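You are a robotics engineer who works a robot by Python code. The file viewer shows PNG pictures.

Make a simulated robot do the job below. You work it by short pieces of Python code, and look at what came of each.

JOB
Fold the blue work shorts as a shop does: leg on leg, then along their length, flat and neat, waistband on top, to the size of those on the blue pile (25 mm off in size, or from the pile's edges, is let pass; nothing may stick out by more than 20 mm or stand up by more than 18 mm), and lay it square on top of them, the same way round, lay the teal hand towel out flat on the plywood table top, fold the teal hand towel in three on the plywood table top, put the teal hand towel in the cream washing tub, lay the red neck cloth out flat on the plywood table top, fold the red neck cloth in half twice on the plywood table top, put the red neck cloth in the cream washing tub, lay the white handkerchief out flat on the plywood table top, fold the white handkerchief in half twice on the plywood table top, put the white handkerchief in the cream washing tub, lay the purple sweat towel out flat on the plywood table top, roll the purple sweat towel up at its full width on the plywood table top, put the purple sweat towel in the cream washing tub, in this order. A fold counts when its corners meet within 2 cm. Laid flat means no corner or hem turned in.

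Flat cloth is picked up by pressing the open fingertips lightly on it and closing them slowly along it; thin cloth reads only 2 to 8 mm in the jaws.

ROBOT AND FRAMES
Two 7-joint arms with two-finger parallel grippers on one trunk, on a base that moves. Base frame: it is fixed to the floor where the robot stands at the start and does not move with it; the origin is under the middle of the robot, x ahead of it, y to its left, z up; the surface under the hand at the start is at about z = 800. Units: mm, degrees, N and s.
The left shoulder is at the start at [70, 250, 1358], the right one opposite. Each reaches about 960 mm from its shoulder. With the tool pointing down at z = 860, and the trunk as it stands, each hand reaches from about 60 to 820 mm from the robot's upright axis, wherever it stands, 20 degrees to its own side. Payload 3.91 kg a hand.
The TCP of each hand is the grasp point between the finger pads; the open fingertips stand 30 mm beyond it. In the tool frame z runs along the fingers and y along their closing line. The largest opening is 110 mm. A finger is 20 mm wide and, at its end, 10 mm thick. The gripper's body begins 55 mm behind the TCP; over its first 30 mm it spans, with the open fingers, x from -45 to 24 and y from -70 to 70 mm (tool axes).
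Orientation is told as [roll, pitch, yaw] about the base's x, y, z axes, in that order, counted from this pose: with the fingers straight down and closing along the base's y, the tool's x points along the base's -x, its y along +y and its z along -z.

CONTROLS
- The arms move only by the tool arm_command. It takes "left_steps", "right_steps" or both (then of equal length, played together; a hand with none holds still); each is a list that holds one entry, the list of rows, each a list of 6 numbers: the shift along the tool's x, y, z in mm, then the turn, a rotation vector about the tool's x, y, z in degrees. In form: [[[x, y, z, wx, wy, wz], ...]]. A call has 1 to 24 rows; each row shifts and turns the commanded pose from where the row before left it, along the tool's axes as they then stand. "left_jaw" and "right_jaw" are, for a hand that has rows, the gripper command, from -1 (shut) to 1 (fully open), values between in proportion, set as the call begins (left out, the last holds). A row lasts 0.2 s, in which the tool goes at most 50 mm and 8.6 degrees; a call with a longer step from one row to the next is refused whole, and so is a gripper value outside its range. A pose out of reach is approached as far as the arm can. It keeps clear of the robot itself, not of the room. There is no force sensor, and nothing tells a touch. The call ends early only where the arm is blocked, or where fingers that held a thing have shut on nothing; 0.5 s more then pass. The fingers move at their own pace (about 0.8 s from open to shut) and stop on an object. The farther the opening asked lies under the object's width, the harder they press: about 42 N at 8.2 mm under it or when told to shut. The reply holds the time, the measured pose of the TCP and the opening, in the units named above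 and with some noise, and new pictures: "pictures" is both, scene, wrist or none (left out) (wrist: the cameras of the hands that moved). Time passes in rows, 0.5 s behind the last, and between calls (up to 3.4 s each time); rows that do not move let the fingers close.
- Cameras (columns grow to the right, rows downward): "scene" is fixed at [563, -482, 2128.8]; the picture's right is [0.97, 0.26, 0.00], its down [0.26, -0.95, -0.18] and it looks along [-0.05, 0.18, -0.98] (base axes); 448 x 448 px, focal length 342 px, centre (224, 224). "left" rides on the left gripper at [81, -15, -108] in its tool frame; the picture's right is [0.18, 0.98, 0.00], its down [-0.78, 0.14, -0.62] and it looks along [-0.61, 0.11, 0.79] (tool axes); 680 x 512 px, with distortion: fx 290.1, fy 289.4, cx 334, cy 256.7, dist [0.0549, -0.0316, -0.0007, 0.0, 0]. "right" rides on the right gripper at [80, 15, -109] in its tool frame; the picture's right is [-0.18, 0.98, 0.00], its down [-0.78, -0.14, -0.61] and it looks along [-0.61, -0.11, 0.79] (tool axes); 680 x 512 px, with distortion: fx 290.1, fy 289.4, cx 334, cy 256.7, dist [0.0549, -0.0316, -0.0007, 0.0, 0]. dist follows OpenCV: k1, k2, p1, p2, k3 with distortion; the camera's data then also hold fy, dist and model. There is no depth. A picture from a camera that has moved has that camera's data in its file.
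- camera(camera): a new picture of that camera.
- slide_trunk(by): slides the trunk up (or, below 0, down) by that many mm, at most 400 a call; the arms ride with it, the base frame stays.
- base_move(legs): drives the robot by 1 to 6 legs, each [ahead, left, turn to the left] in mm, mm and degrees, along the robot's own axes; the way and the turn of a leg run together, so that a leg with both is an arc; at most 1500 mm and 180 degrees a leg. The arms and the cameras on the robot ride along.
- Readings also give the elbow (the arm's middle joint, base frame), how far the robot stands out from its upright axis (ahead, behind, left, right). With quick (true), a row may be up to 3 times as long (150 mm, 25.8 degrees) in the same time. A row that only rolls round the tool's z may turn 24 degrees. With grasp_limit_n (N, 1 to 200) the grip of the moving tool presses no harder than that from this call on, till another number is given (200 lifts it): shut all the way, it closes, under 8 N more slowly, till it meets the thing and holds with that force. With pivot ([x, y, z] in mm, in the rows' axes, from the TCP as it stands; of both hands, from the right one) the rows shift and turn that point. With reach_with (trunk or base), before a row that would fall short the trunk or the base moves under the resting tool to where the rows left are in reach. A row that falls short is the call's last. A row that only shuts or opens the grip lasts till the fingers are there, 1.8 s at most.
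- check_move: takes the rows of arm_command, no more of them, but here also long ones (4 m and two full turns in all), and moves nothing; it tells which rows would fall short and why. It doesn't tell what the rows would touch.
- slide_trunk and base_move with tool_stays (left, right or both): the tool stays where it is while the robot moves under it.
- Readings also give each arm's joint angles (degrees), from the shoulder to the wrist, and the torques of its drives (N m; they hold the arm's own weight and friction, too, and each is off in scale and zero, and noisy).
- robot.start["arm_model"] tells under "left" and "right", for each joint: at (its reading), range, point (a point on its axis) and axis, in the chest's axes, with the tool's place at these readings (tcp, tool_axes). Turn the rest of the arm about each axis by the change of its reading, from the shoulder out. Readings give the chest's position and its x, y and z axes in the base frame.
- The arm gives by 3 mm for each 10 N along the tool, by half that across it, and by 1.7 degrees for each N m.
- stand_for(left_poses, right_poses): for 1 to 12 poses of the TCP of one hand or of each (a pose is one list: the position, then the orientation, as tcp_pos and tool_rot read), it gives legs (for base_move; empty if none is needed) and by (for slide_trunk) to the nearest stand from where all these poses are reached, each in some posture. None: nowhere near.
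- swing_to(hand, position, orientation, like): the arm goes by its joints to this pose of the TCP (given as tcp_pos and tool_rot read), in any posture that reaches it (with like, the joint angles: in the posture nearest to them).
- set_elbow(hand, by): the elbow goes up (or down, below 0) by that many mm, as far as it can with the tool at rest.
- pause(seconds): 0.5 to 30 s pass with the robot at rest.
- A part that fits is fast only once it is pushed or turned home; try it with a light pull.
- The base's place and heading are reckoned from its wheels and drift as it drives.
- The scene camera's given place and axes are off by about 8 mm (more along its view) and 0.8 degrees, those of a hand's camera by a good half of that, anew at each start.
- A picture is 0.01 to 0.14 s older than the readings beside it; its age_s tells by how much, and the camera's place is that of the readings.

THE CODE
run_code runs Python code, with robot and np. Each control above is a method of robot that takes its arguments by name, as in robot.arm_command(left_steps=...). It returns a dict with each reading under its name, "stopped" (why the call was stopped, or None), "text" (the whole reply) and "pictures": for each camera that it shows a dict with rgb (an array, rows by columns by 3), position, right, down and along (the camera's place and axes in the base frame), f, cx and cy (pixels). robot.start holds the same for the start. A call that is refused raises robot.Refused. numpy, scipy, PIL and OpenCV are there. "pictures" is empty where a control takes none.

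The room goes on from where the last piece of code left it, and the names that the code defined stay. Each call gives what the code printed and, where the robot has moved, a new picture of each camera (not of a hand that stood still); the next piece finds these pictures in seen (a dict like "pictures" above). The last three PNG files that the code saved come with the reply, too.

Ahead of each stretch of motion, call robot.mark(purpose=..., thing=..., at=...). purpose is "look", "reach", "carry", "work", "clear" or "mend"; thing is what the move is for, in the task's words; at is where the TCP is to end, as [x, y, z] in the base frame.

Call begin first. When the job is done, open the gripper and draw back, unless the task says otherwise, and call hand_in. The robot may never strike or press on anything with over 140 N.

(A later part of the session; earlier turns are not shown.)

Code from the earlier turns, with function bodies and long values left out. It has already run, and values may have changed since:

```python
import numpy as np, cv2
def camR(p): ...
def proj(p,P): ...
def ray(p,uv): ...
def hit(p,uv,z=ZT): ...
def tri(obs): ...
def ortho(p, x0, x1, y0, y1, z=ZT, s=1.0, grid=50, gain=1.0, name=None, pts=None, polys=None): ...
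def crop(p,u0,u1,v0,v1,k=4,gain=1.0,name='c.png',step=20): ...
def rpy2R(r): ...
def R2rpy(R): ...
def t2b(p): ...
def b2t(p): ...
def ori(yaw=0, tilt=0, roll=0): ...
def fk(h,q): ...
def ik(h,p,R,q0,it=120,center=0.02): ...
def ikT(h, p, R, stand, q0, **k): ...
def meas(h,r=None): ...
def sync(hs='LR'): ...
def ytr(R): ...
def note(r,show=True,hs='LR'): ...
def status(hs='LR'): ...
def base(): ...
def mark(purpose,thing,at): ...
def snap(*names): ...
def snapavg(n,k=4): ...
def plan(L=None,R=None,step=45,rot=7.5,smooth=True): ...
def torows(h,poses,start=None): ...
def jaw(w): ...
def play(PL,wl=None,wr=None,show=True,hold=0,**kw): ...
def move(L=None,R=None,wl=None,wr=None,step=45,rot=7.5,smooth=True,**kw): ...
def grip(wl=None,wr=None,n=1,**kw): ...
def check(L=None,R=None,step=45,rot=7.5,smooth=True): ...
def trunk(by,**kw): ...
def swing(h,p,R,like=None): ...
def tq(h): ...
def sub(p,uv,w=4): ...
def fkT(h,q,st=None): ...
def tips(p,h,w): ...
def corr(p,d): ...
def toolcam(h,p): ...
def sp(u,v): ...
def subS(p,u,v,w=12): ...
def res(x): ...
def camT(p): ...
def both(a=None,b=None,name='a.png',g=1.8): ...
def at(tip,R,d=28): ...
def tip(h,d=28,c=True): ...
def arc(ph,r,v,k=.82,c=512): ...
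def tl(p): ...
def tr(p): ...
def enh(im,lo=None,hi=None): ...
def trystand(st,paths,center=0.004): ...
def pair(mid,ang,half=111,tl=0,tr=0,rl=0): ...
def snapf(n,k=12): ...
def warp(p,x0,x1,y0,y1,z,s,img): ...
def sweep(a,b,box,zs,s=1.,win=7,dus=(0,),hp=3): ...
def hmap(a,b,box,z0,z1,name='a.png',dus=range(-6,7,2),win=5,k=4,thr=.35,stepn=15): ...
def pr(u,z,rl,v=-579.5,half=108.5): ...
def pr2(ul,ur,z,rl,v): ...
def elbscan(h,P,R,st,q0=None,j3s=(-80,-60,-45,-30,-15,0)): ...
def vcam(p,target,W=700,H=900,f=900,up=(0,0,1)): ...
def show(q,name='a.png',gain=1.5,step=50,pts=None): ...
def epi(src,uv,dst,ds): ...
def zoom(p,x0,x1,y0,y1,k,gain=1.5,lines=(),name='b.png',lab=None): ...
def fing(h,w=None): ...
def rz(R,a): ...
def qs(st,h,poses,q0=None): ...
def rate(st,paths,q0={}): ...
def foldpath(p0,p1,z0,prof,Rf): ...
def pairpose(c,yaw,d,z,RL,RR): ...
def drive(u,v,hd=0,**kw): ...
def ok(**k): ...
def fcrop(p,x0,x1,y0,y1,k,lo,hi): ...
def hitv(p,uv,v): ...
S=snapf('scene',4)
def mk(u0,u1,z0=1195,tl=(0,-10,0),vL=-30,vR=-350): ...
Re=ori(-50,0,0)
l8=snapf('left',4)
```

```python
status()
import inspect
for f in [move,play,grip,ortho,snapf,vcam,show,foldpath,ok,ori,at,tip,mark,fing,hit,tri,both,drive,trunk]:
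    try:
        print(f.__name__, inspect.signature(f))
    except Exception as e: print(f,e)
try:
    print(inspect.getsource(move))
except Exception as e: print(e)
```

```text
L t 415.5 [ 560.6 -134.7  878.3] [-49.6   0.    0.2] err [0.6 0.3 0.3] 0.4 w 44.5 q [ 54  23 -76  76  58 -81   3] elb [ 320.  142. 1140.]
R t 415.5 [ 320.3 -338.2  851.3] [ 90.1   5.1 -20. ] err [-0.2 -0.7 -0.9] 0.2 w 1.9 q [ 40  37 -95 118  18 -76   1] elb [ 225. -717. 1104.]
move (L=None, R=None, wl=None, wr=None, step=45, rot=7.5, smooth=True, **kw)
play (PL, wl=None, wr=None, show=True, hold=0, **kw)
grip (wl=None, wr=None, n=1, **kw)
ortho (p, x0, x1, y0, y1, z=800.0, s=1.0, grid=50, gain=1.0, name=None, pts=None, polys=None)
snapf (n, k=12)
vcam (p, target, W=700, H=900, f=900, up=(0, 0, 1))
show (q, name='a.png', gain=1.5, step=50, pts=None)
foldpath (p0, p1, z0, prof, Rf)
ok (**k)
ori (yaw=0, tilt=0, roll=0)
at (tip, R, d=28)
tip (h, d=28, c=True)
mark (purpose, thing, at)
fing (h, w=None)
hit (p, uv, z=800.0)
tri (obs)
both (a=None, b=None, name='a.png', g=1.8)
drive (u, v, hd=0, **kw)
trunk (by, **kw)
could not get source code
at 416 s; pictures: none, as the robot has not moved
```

```python
ps=snapf('scene'); pl=snapf('left'); pr=snapf('right')
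ortho(ps,150,880,-480,420,z=803,s=1.0,gain=1.3,name='a.png')
ortho(pl,430,700,-280,20,z=804,s=3,gain=1.5,grid=20,name='b.png')
from PIL import Image
Image.fromarray(np.clip(pl['rgb']*1.5,0,255).astype(np.uint8)).save('c.png')
print(fing('L'))
```

```text
[[array([ 550.2, -156.7,  848.2]), array([ 542.6, -163.1,  848.2]), array([ 529.6, -147.9,  848.2]), array([ 537.2, -141.4,  848.2]), array([ 550.1, -156.7,  878.2]), array([ 550. , -156.8,  908.2])], [array([ 584.1, -127.8,  848.4]), array([ 591.7, -121.3,  848.4]), array([ 578.7, -106.1,  848.4]), array([ 571.1, -112.6,  848.4]), array([ 584. , -127.9,  878.4]), array([ 583.9, -127.9,  908.4])]]
at 416 s; pictures: a.png, b.png, c.png
```

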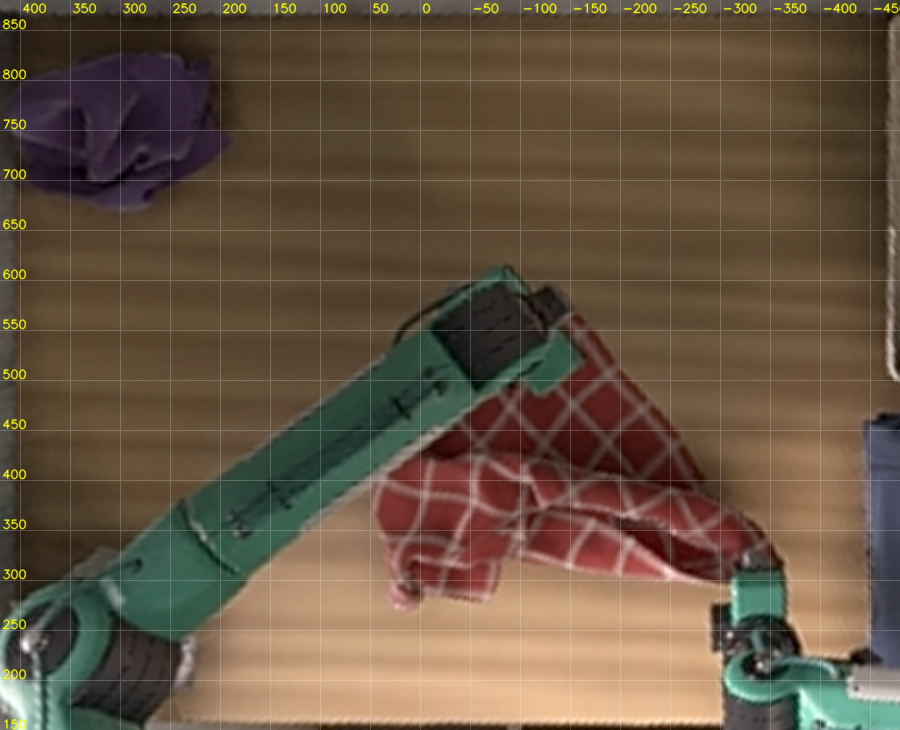

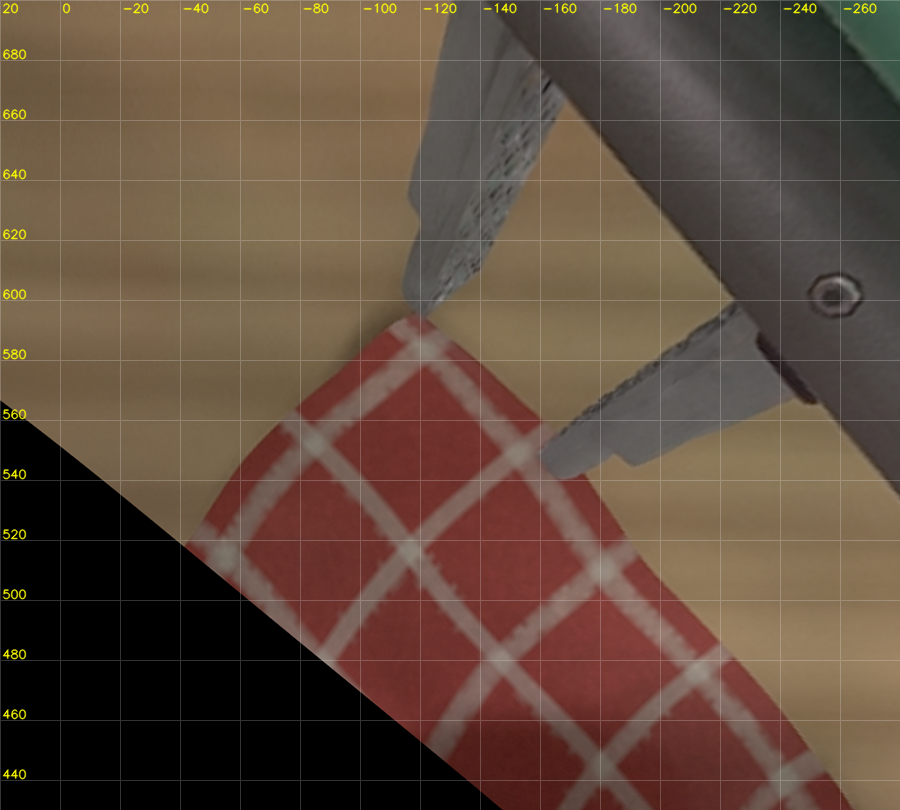

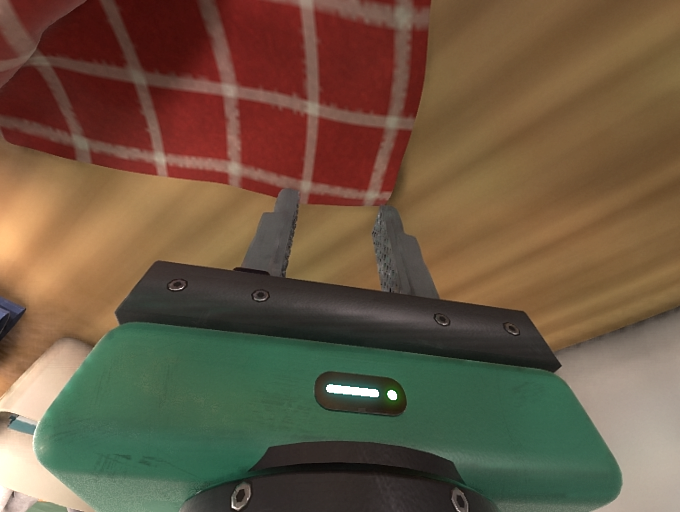

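```python
RL=ori(-50,0,0)
mark('reach','red neck cloth',[562,-130,829])
move(L=[at([562,-130,812],RL),at([562,-130,801],RL)],step=30)
grip(wl=0,grasp_limit_n=40)
status()
pl=snapf('left')
Image.fromarray(np.clip(pl['rgb']*1.5,0,255).astype(np.uint8)).save('c.png')
```

```text
L t 416.4 [ 563.1 -130.5  834.2] [-50.2   0.1   0.3] err [ 1.1 -0.5  5.2] 0.4 w 44.2 q [ 52  21 -78  70  57 -76   0] elb [ 317.  129. 1128.]
L t 417.8 [ 563.6 -129.9  834.1] [-50.    0.4   0.2] err [1.6 0.1 5.1] 0.4 w 1.9 q [ 52  21 -78  70  57 -75   0] elb [ 316.  131. 1127.]
L t 417.8 [ 563.6 -129.9  834.1] [-50.    0.4   0.2] err [1.6 0.1 5.1] 0.4 w 1.9 q [ 52  21 -78  70  57 -75   0] elb [ 316.  131. 1127.]
R t 417.8 [ 319.8 -338.4  851.7] [ 90.1   5.1 -20.1] err [-0.7 -0.9 -0.5] 0.2 w 1.9 q [ 41  37 -95 118  18 -76   1] elb [ 225. -717. 1104.]
at 418 s; pictures: scene, left, c.png
```

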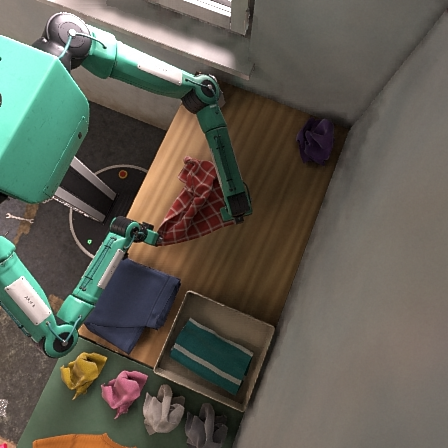

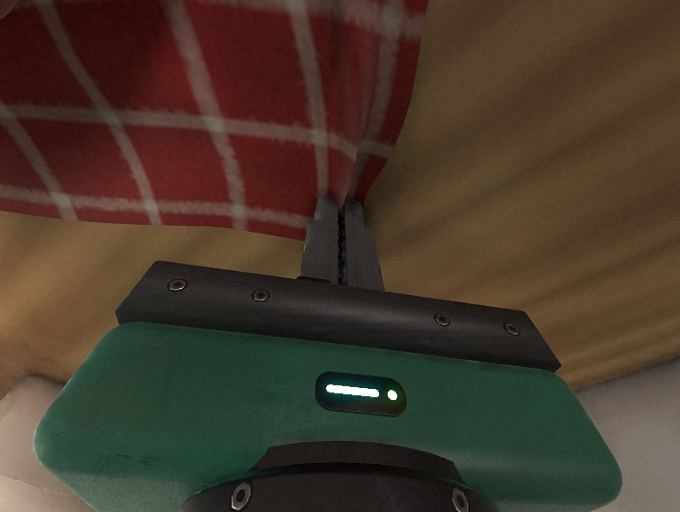

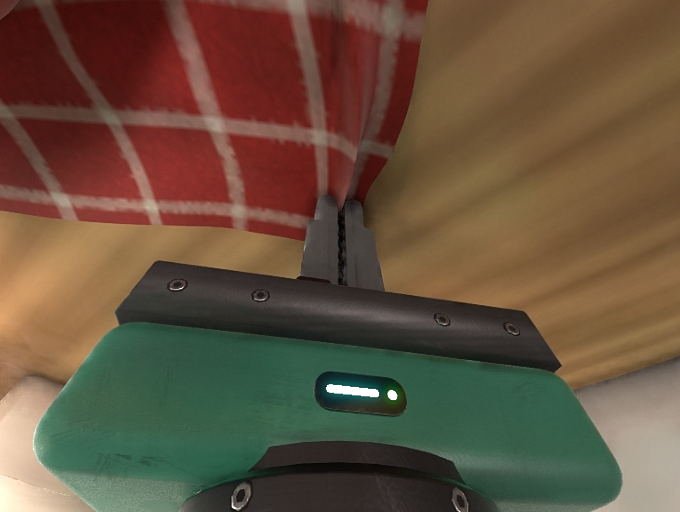

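```python
Ls=[at([545,-125,850],ori(-48,0,0)),at([450,-65,1020],ori(-25,0,0)),at([330,-35,1200],ori(0,0,0))]
Rs=[at([330,-335,865],ori(95,5,-20)),at([330,-340,1025],ori(125,0,-25)),at([330,-340,1200],ori(155,0,-30))]
for a,b in zip(Ls,Rs): print(np.linalg.norm(a[0]-b[0]))
if ok(L=Ls,R=Rs):
    mark('work','red neck cloth',[330,-35,1228])
    move(L=Ls,R=Rs,step=40)
status()
ps=snapf('scene'); pl=snapf('left'); pr=snapf('right')
both(pl,pr,'b.png',1.4)
ortho(ps,150,600,-480,100,z=1150,s=1.5,gain=1.3,name='a.png')
```

```text
309.7772801657541
310.2097399313013
317.76554355083715
11 rows: right hand would fall short: row 8, 9, 10 (row 8: joint 4 at its end (1 is at the shoulder); short by 24.0 mm and 4.0 degrees; another posture of the arm reaches the last pose; with reach_with the robot looks for a place from which the rows are in reach)
L t 417.8 [ 563.6 -129.9  834.1] [-50.    0.4   0.2] err [1.6 0.1 5.1] 0.4 w 1.9 q [ 52  21 -78  70  57 -75   0] elb [ 316.  131. 1127.]
R t 417.8 [ 319.8 -338.4  851.7] [ 90.1   5.1 -20.1] err [-0.7 -0.9 -0.5] 0.2 w 1.9 q [ 41  37 -95 118  18 -76   1] elb [ 225. -717. 1104.]
at 418 s; pictures: scene, b.png, a.png
```

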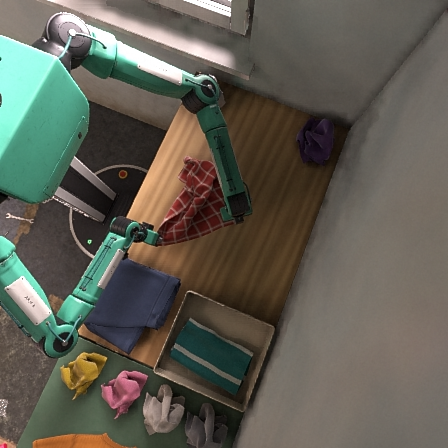

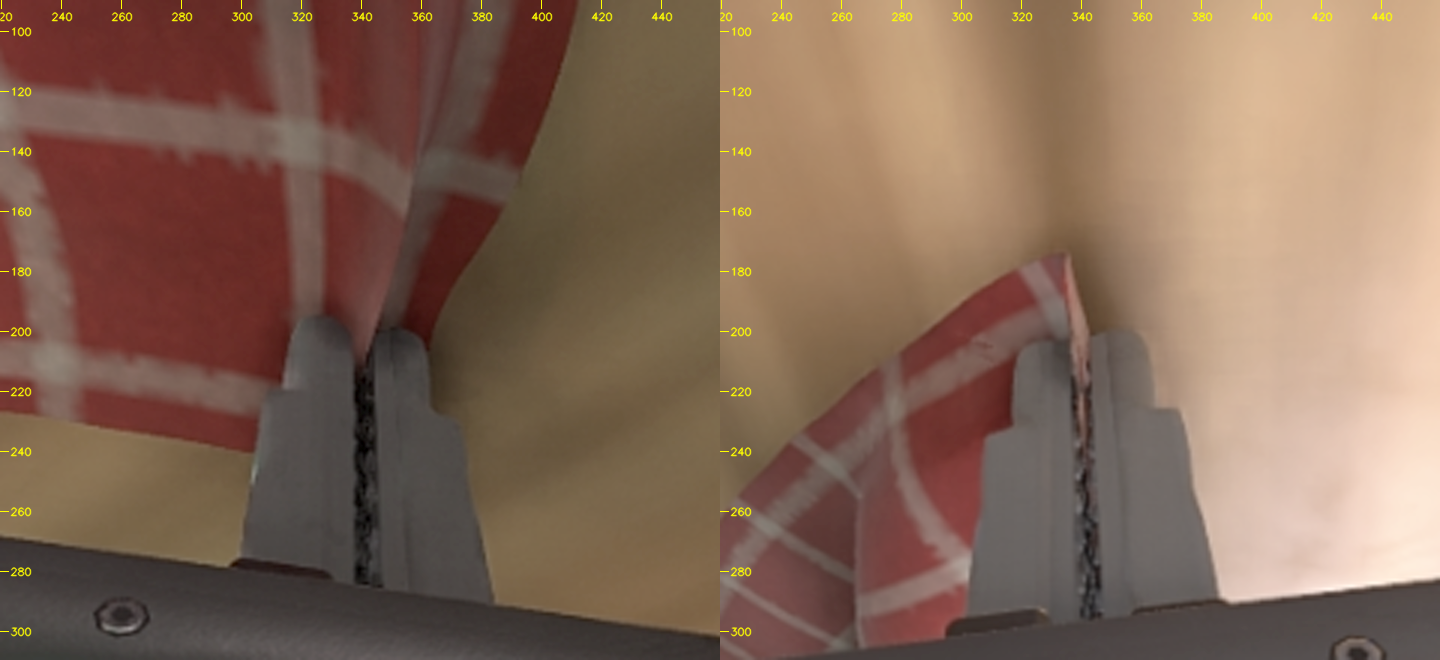

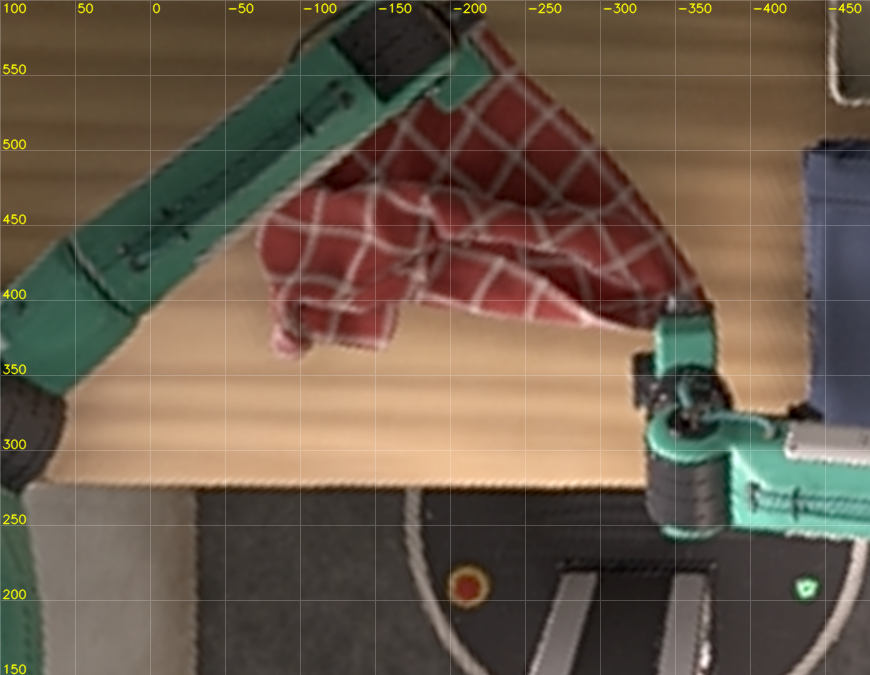

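```python
for (u,vR,yaw,tl,rl,z) in [(350,-310,155,10,-30,1200),(350,-310,170,10,-30,1200),(370,-320,155,5,-30,1200),(340,-300,160,15,-25,1200)]:
    Ls=[at([545,-125,850],ori(-48,0,0)),at([460,-50,1020],ori(-25,0,0)),at([u,vR+305,z],ori(0,0,0))]
    Rs=[at([332,-333,865],ori(95,5,-20)),at([340,-325,1025],ori(125,tl,-25)),at([u,vR,z],ori(yaw,tl,rl))]
    print((u,vR,yaw,tl,rl,z),ok(L=Ls,R=Rs))
```

```text
11 rows: every row is in reach
(350, -310, 155, 10, -30, 1200) True
12 rows: every row is in reach
(350, -310, 170, 10, -30, 1200) True
11 rows: every row is in reach
(370, -320, 155, 5, -30, 1200) True
11 rows: every row is in reach
(340, -300, 160, 15, -25, 1200) True
at 418 s; pictures: scene
```

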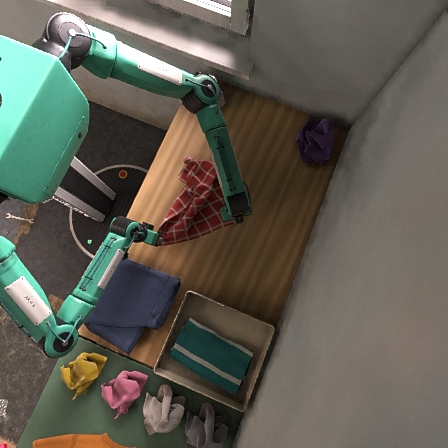

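```python
u,vR,yaw,tl,rl,z=(345,-310,160,10,-28,1205)
Ls=[at([545,-125,850],ori(-48,0,0)),at([460,-50,1020],ori(-25,0,0)),at([u,vR+305,z],ori(0,0,0))]
Rs=[at([332,-333,865],ori(95,5,-20)),at([340,-325,1025],ori(125,tl,-25)),at([u,vR,z],ori(yaw,tl,rl))]
if ok(L=Ls,R=Rs):
    mark('work','red neck cloth',[u,vR+305,z+28])
    move(L=Ls,R=Rs,step=40)
status()
ps=snapf('scene'); pl=snapf('left'); pr=snapf('right')
Image.fromarray(np.hstack([np.clip(pl['rgb']*1.3,0,255),np.clip(pr['rgb']*1.3,0,255)]).astype(np.uint8)).save('b.png')
ortho(ps,150,600,-480,150,z=1150,s=1.5,gain=1.3,name='a.png')
```

```text
11 rows: every row is in reach
L t 421.6 [ 344.8   -4.7 1234. ] [-0.1 -0.  -0.1] err [-0.2  0.3  1. ] 0.1 w 1.9 q [  80   59  -67  135   97 -104   76] elb [ 235.  339. 1332.]
R t 421.6 [ 344.  -323.7 1228.9] [159.8   9.9 -27.9] err [-1.2  0.2 -0.4] 0.3 w 1.9 q [ 85  48 -78 134  96 -69 -77] elb [ 288. -780. 1340.]
L t 421.6 [ 344.8   -4.7 1234. ] [-0.1 -0.  -0.1] err [-0.2  0.3  1. ] 0.1 w 1.9 q [  80   59  -67  135   97 -104   76] elb [ 235.  339. 1332.]
R t 421.6 [ 344.  -323.7 1228.9] [159.8   9.9 -27.9] err [-1.2  0.2 -0.4] 0.3 w 1.9 q [ 85  48 -78 134  96 -69 -77] elb [ 288. -780. 1340.]
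at 423 s; pictures: scene, right, left, b.png, a.png
```

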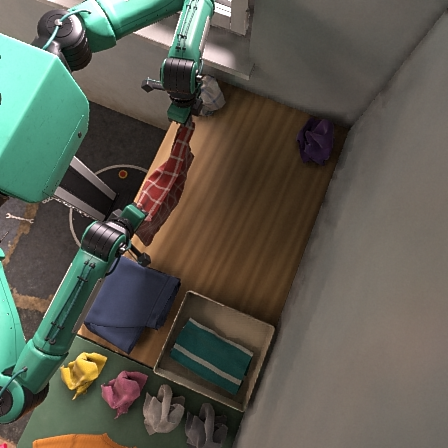

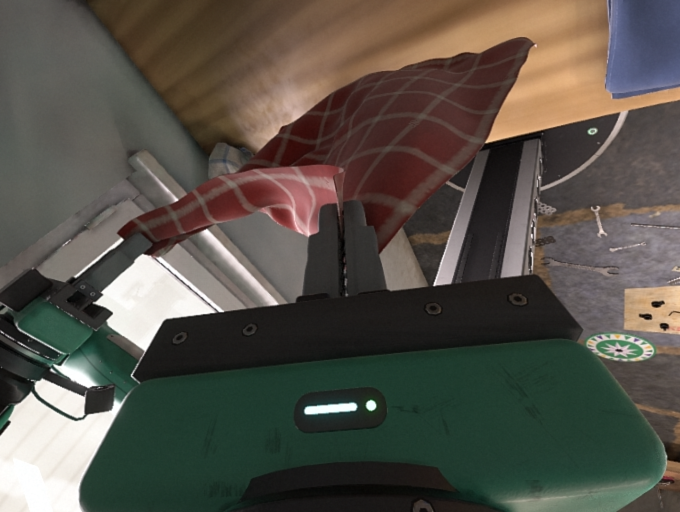

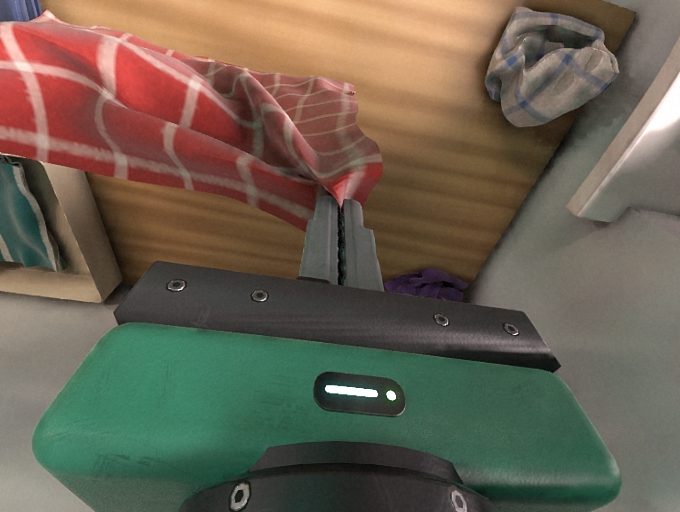

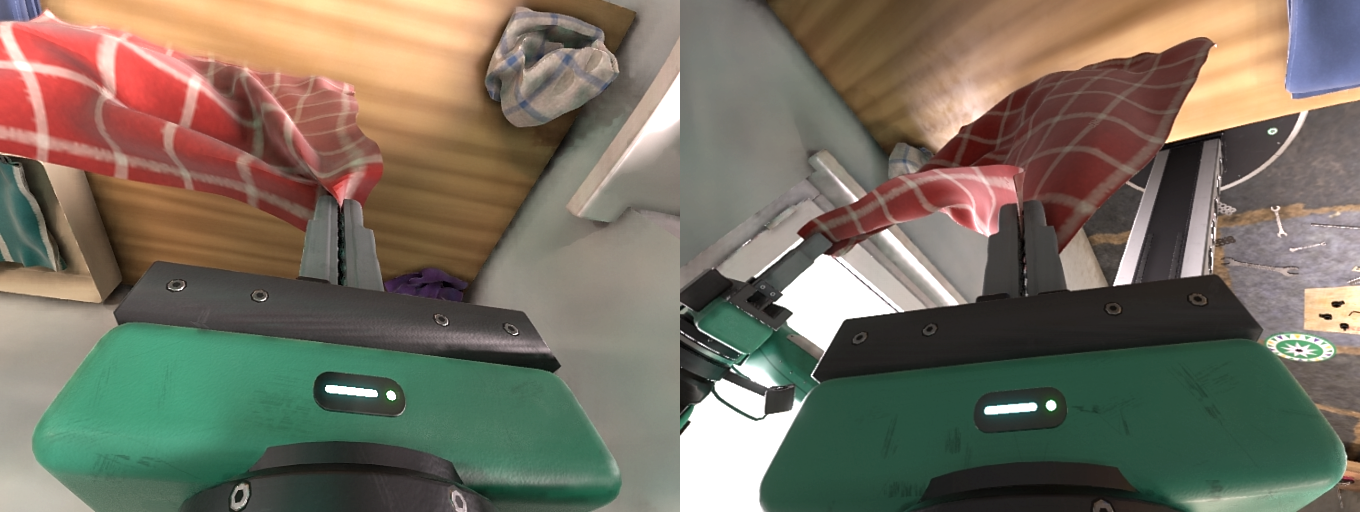

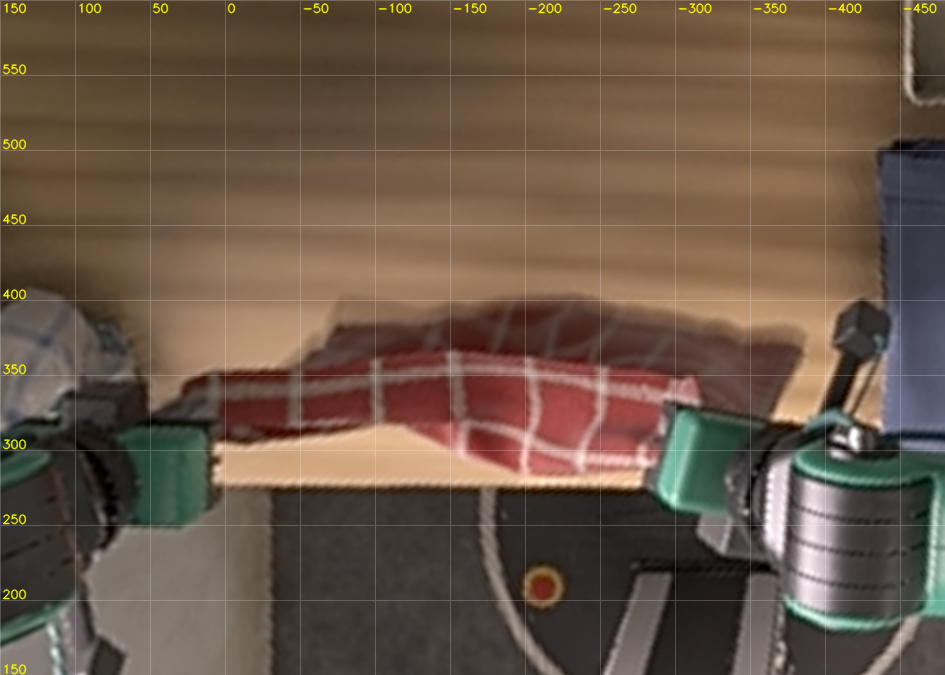

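```python
ps=snapf('scene',4); pl=snapf('left',4); pr=snapf('right',4)
a=fcrop(pr,80,560,20,280,3,0,200)
print(type(a))
q=vcam(ps,[340,-160,1050],W=900,H=700,f=1700,up=(1,0,0)); show(q,'b.png',gain=1.3)
Image.fromarray(np.clip(pl['rgb']*1.2,0,255).astype(np.uint8)[0:280,0:420]).resize((1260,840),Image.LANCZOS).save('c.png')
Image.fromarray(np.clip(pr['rgb']*1.4,0,255).astype(np.uint8)[20:290,90:560]).resize((1410,810),Image.LANCZOS).save('a.png')
print(tip('L'),tip('R'))
```

```text
<class 'numpy.ndarray'>
[ 345.   -5. 1205.] [ 345. -310. 1205.]
at 423 s; pictures: b.png, c.png, a.png
```

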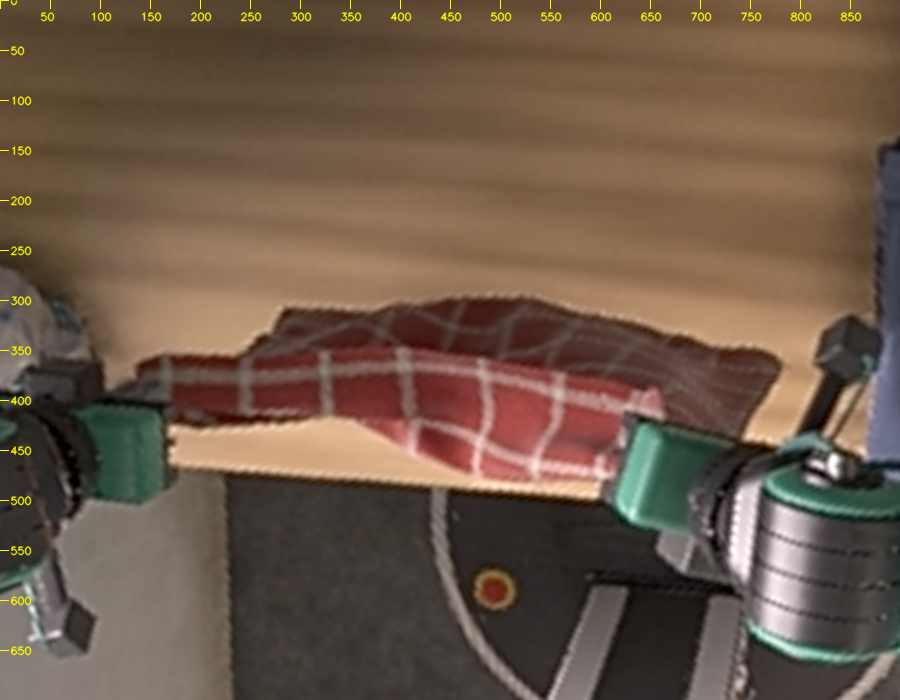

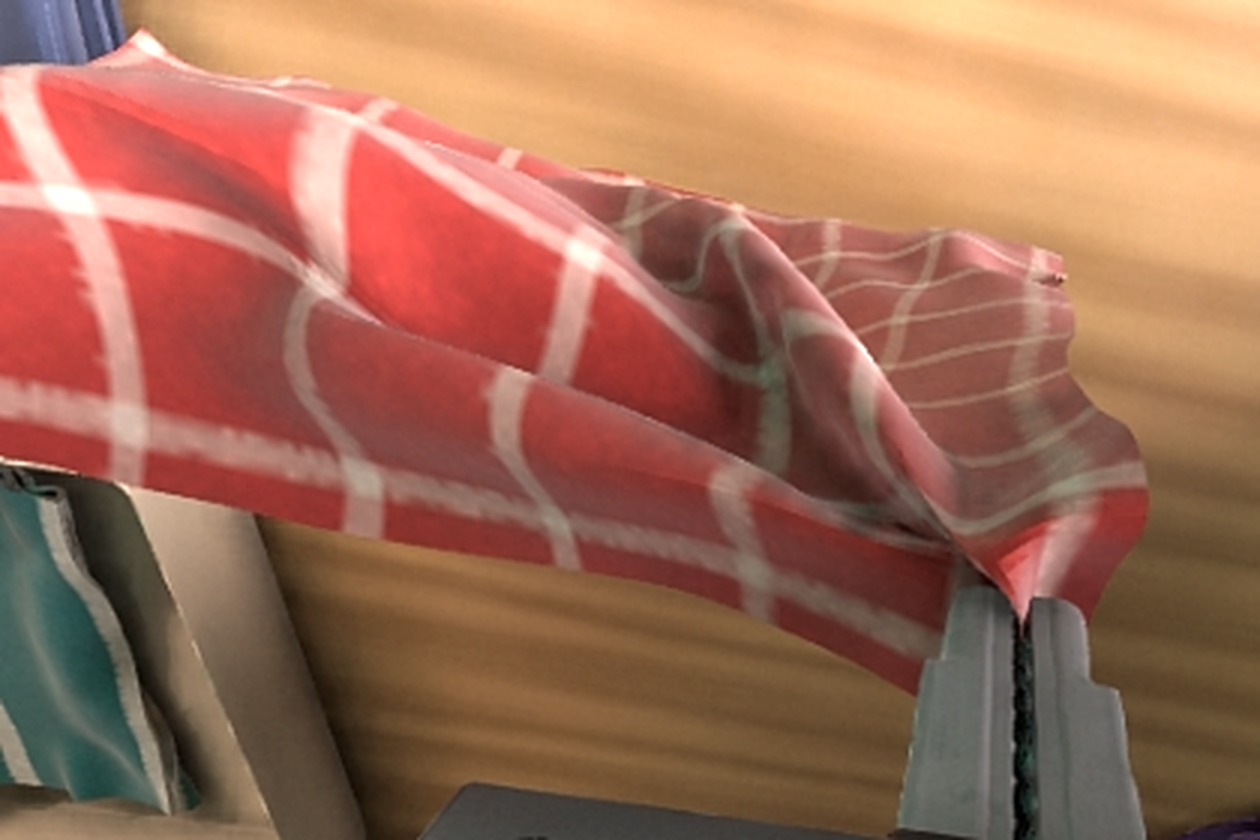

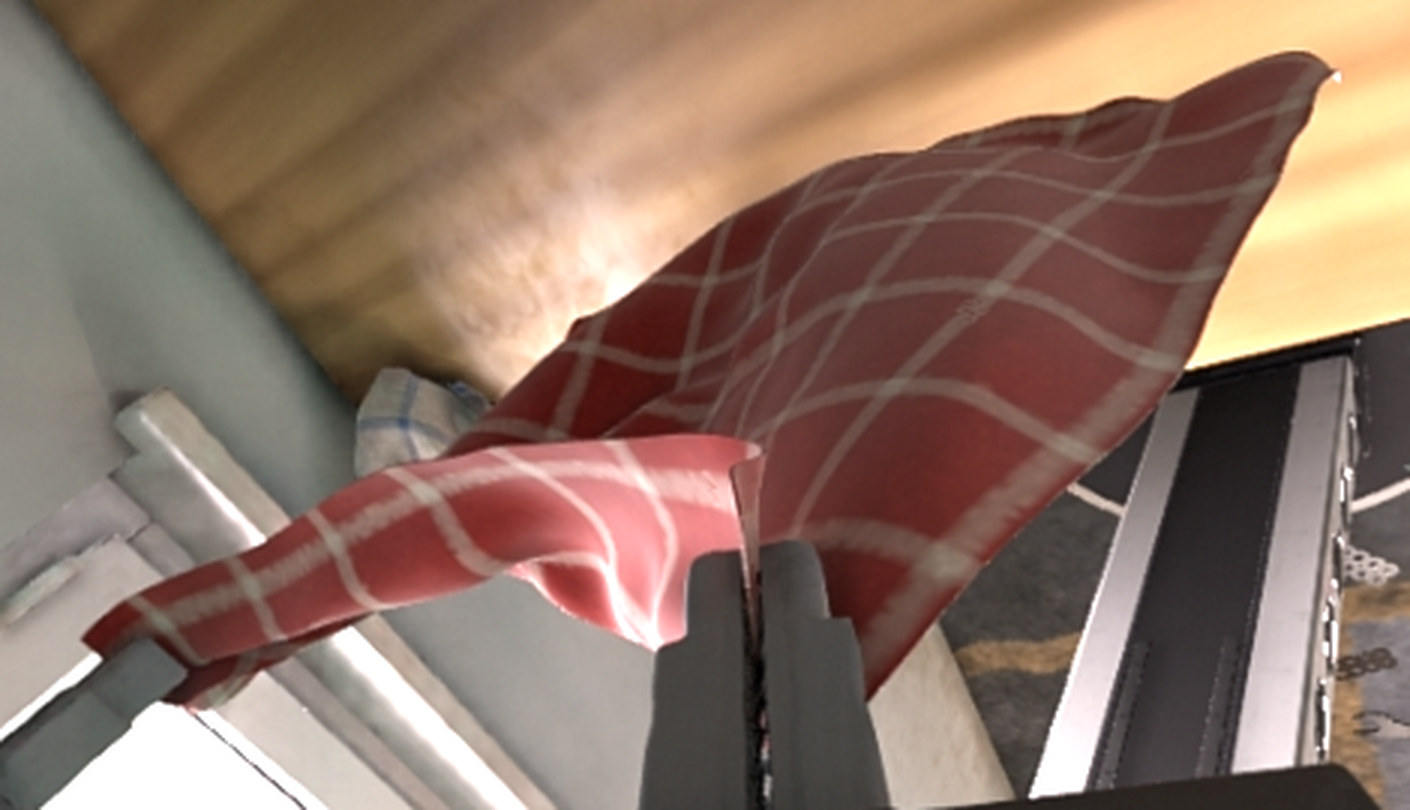

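```python
def vp(q,uv): return (q,uv)
try:
    print('Rlow',tri([(pr,(535,45)),(q,(780,362))]))
    print('Llow',tri([(pl,(354,92)),(q,(281,311))]))
    print('Rlow2',tri([(pr,(535,45)),(pl,(47,11))]))
except Exception as e: print(e)
def laypath(uend,vL,vR,tL,tR):
    pts=[(318,1212),(370,1185),(450,1115),(560,1005),(660,905),(uend-25,840),(uend,818)]
    Ls=[];Rs=[]
    for i,(u,z) in enumerate(pts):
        s=i/(len(pts)-1)
        Ls.append(at([u,vL,z],ori(0,tL*s,0)))
        Rs.append(at([u,vR,z],ori(160+10*min(1,2*s),10+(tR-10)*s,-28-17*min(1,2*s))))
    return Ls,Rs
for ue,tL,tR in [(750,15,-10),(760,20,-15)]:
    Ls,Rs=laypath(ue,12,-312,tL,tR)
    print(ue,ok(L=Ls,R=Rs))
```

```text
Rlow (array([ 315.8, -379. ,  928.4]), [2.2, 2.2])
Llow (array([326.7,  14. , 898.7]), [2.2, 2.2])
Rlow2 (array([ 307.5, -374.3,  883. ]), [1.7, 1.7])
14 rows: right hand would fall short: row 14 (row 14: joint 7 at its end (1 is at the shoulder); short by 42.0 mm and 4.0 degrees; the last pose is in reach with the trunk moved by -150.0 mm; with reach_with the robot looks for a place from which the rows are in reach)
750 False
14 rows: right hand would fall short: row 14 (row 14: joint 7 at its end (1 is at the shoulder); short by 36.0 mm and 4.0 degrees; the last pose is in reach with the trunk moved by -150.0 mm; with reach_with the robot looks for a place from which the rows are in reach)
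760 False
at 423 s; pictures: scene
```

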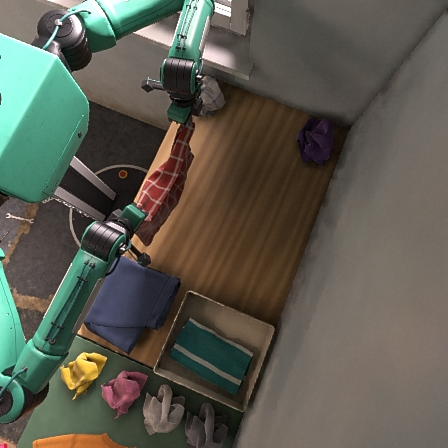

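```python
def laypath(uend,vL,vR,tL,tR,yR,rR):
    pts=[(305,1160),(350,1120),(430,1060),(530,970),(620,885),(uend-25,835),(uend,818)]
    Ls=[];Rs=[]
    for i,(u,z) in enumerate(pts):
        s=i/(len(pts)-1)
        Ls.append(at([u,vL,z],ori(0,tL*s,0)))
        Rs.append(at([u,vR,z],ori(160+(yR-160)*min(1,2*s),10+(tR-10)*s,-28+(rR+28)*min(1,2*s))))
    return Ls,Rs
for ue,tL,tR,yR,rR in [(710,10,0,160,-42),(710,10,-10,160,-42),(710,10,-10,170,-42),(700,5,0,170,-42),(700,5,-10,180,-42),(720,10,-10,155,-42)]:
    Ls,Rs=laypath(ue,12,-312,tL,tR,yR,rR)
    print((ue,tL,tR,yR,rR),ok(L=Ls,R=Rs))
```

```text
14 rows: every row is in reach
(710, 10, 0, 160, -42) True
14 rows: every row is in reach
(710, 10, -10, 160, -42) True
14 rows: every row is in reach
(710, 10, -10, 170, -42) True
14 rows: right hand would fall short: row 14 (row 14: joint 7 at its end (1 is at the shoulder); short by 17.0 mm and 1.0 degrees; another posture of the arm reaches the last pose; with reach_with the robot looks for a place from which the rows are in reach)
(700, 5, 0, 170, -42) False
14 rows: right hand would fall short: row 14 (row 14: joint 7 at its end (1 is at the shoulder); short by 38.0 mm and 4.0 degrees; another posture of the arm reaches the last pose; with reach_with the robot looks for a place from which the rows are in reach)
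(700, 5, -10, 180, -42) False
14 rows: every row is in reach
(720, 10, -10, 155, -42) True
at 423 s; pictures: scene
```

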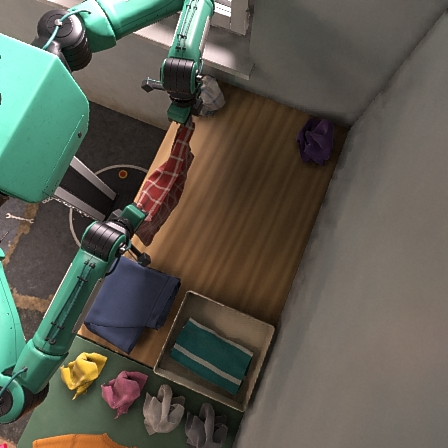

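```python
Ls,Rs=laypath(710,10,-312,10,-10,168,-42)
if ok(L=Ls,R=Rs):
    mark('work','red neck cloth',[710,10,846])
    move(L=Ls,R=Rs,step=32)
ps=snapf('scene',4); pl=snapf('left',4); pr=snapf('right',4)
ortho(ps,200,850,-480,200,z=803,s=1.4,gain=1.3,name='a.png')
Image.fromarray(np.hstack([np.clip(pl['rgb']*1.3,0,255),np.clip(pr['rgb']*1.3,0,255)]).astype(np.uint8)).save('b.png')
```

```text
14 rows: every row is in reach
L t 428.1 [705.2  10.6 846.6] [0.1 9.8 0.1] err [0.1 0.6 1. ] 0.3 w 1.9 q [ 60  20 -79  43  66 -60  25] elb [ 344.  128. 1173.]
R t 428.1 [ 702.  -329.7  838.9] [167.9  -9.9 -42.1] err [ 0.6 -0.6  0.4] 0.1 w 1.9 q [  54   15  -74   40  104  -38 -165] elb [ 329. -578. 1135.]
at 428 s; pictures: scene, right, left, a.png, b.png
```

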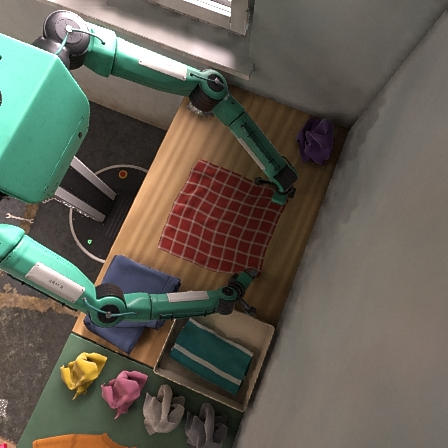

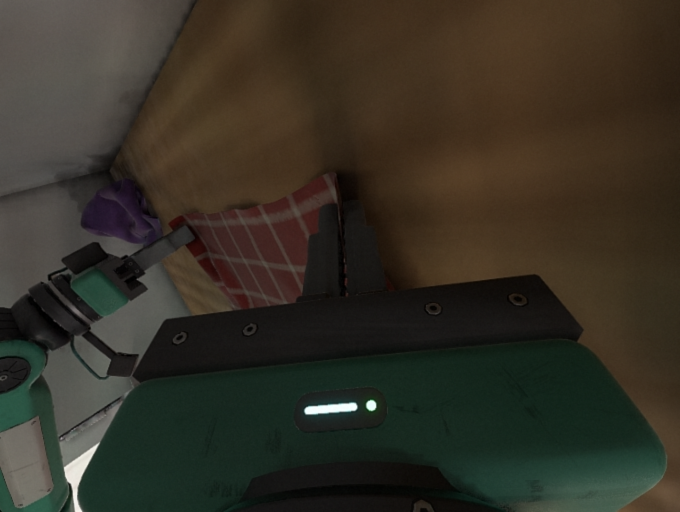

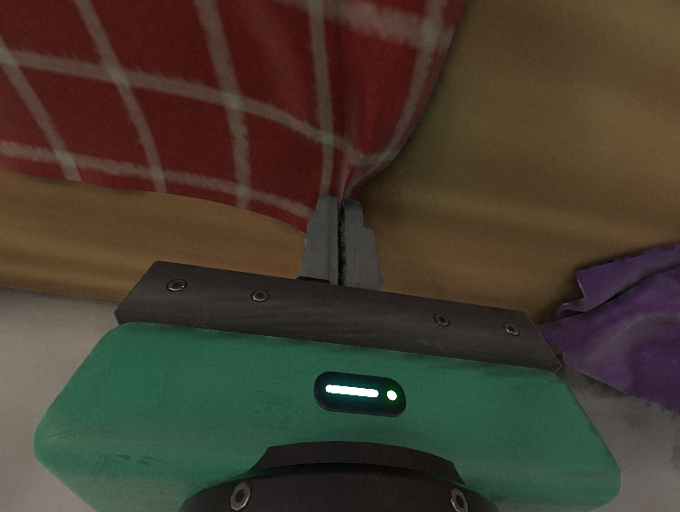

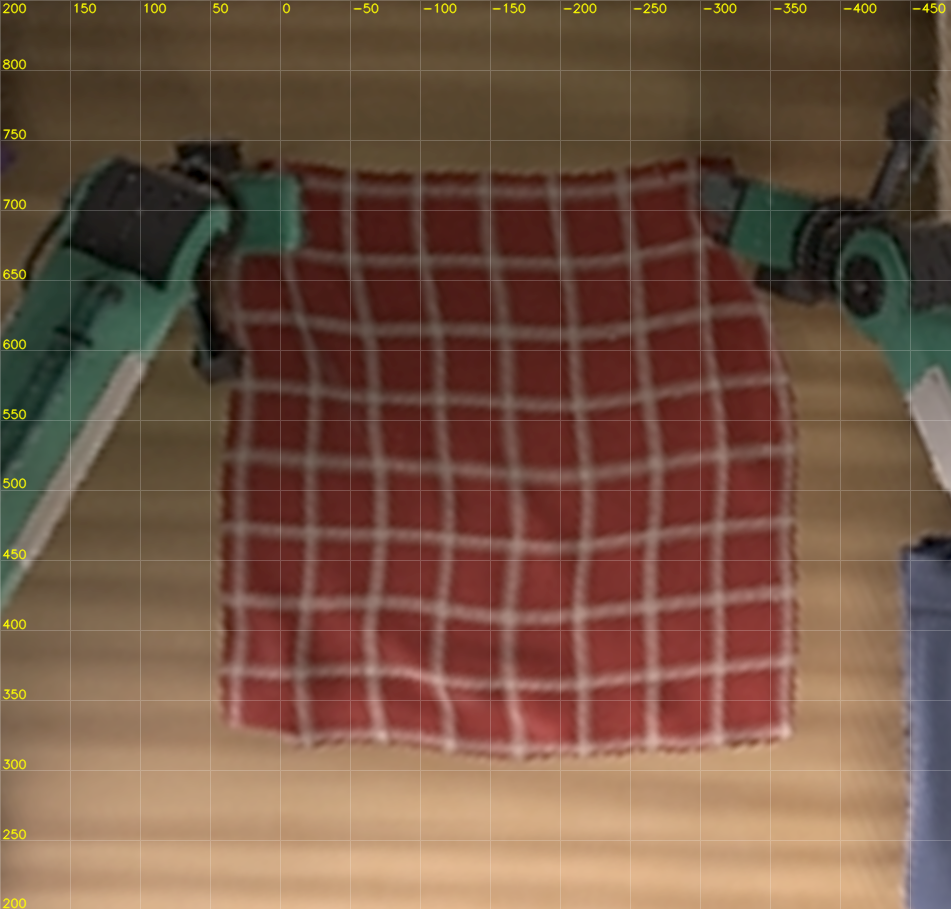

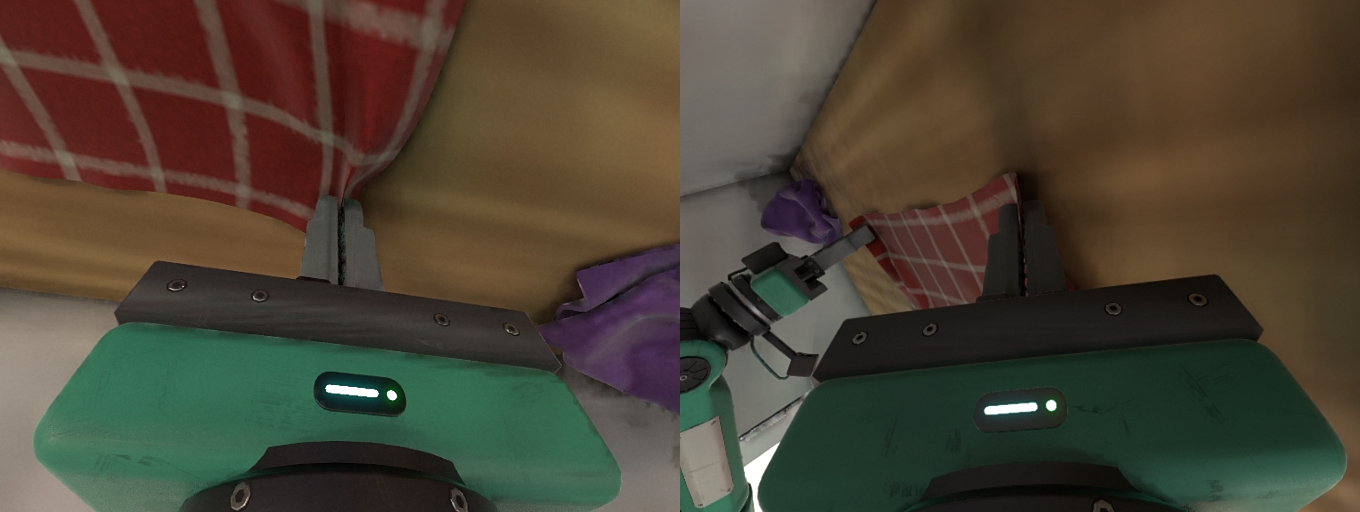

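```python
RL=ori(0,10,0); RR=ori(168,-10,-42)
mark('work','red neck cloth',[712,-2,838])
move(L=[at([712,-3,810],RL)],R=[at([712,-338,814],RR)],step=20)
mark('clear','red neck cloth',[700,30,900])
play({'L':[at([712,15,810],RL),at([712,19,811],RL),at([712,19,812],RL)],'R':[at([712,-338,818],RR),at([712,-340,819],RR),at([712,-346,821],RR)]},wl=44,wr=24)
pl=snapf('left',3); pr=snapf('right',3)
Image.fromarray(np.hstack([np.clip(pl['rgb']*1.6,0,255),np.clip(pr['rgb']*1.6,0,255)]).astype(np.uint8)).save('b.png')
```

```text
L t 429.6 [707.6  -2.9 838.9] [0.1 9.8 0.1] err [0.5 0.1 1.3] 0.3 w 1.9 q [ 60  18 -79  40  65 -60  25] elb [ 347.  112. 1169.]
R t 429.6 [ 703.3 -355.   834.9] [167.9  -9.9 -42.2] err [-0.1 -0.   0.4] 0.2 w 1.9 q [  53   16  -72   40  106  -40 -169] elb [ 324. -588. 1132.]
L t 430.7 [707.5  19.3 840.5] [0.1 9.9 0.1] err [0.4 0.3 0.9] 0.2 w 43.5 q [ 59  20 -78  40  66 -60  23] elb [ 344.  125. 1170.]
R t 430.7 [ 703.1 -363.9  841.9] [168.  -10.2 -41.6] err [-0.3 -0.9  0.4] 0.4 w 23.7 q [  53   18  -73   42  104  -40 -167] elb [ 323. -599. 1135.]
at 431 s; pictures: scene, right, left, b.png
```

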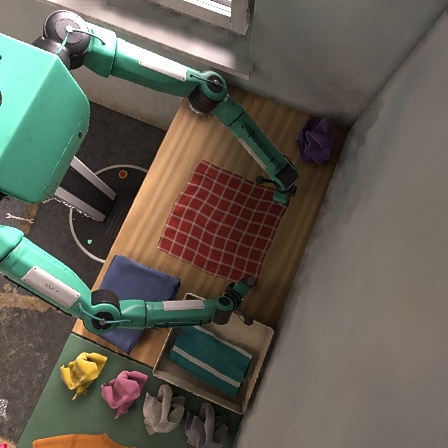

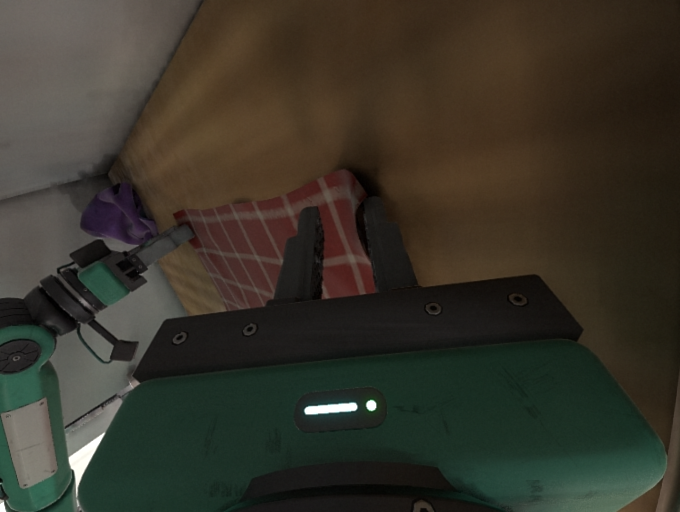

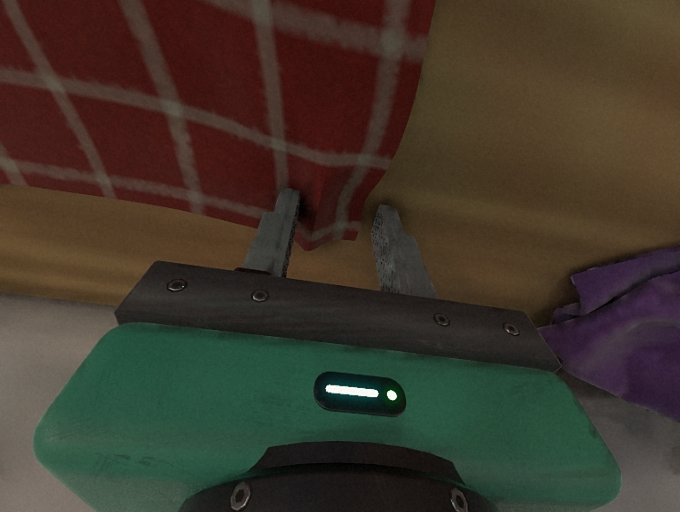

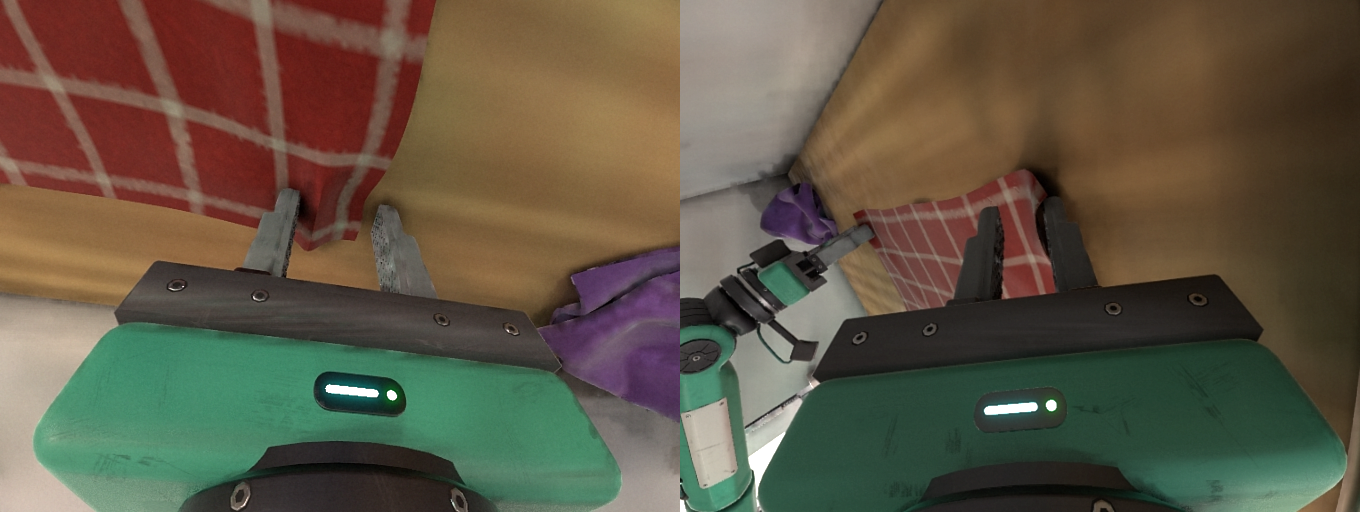

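```python
Ls=[at([705,22,850],ori(-5,10,0)),at([620,30,905],ori(-45,3,0)),at([528,25,900],ori(-90,0,0))]
Rs=[at([705,-372,850],ori(165,-8,-38)),at([620,-370,905],ori(128,0,-18)),at([528,-352,900],ori(90,0,0))]
if ok(L=Ls,R=Rs):
    mark('clear','red neck cloth',[528,25,928])
    move(L=Ls,R=Rs,wl=50,step=40,rot=8.3)
ps=snapf('scene',8); pl=snapf('left',4); pr=snapf('right',4)
ortho(ps,250,800,-450,130,z=803,s=1.6,gain=1.3,name='a.png')
Image.fromarray(np.hstack([np.clip(pl['rgb']*1.6,0,255),np.clip(pr['rgb']*1.6,0,255)]).astype(np.uint8)).save('b.png')
```

```text
13 rows: every row is in reach
L t 434.3 [527.8  25.4 928.4] [-90.    0.2   0.1] err [-0.2  0.4  0.4] 0.2 w 50.6 q [ 63  46 -88  92  70 -74 -41] elb [ 275.  279. 1230.]
R t 434.3 [ 527.9 -352.3  928.7] [90.2 -0.1 -0.1] err [-0.1 -0.3  0.7] 0.2 w 23.7 q [ 70  28 -97  88  72 -74 -26] elb [ 350. -661. 1232.]
at 434 s; pictures: scene, right, left, a.png, b.png
```

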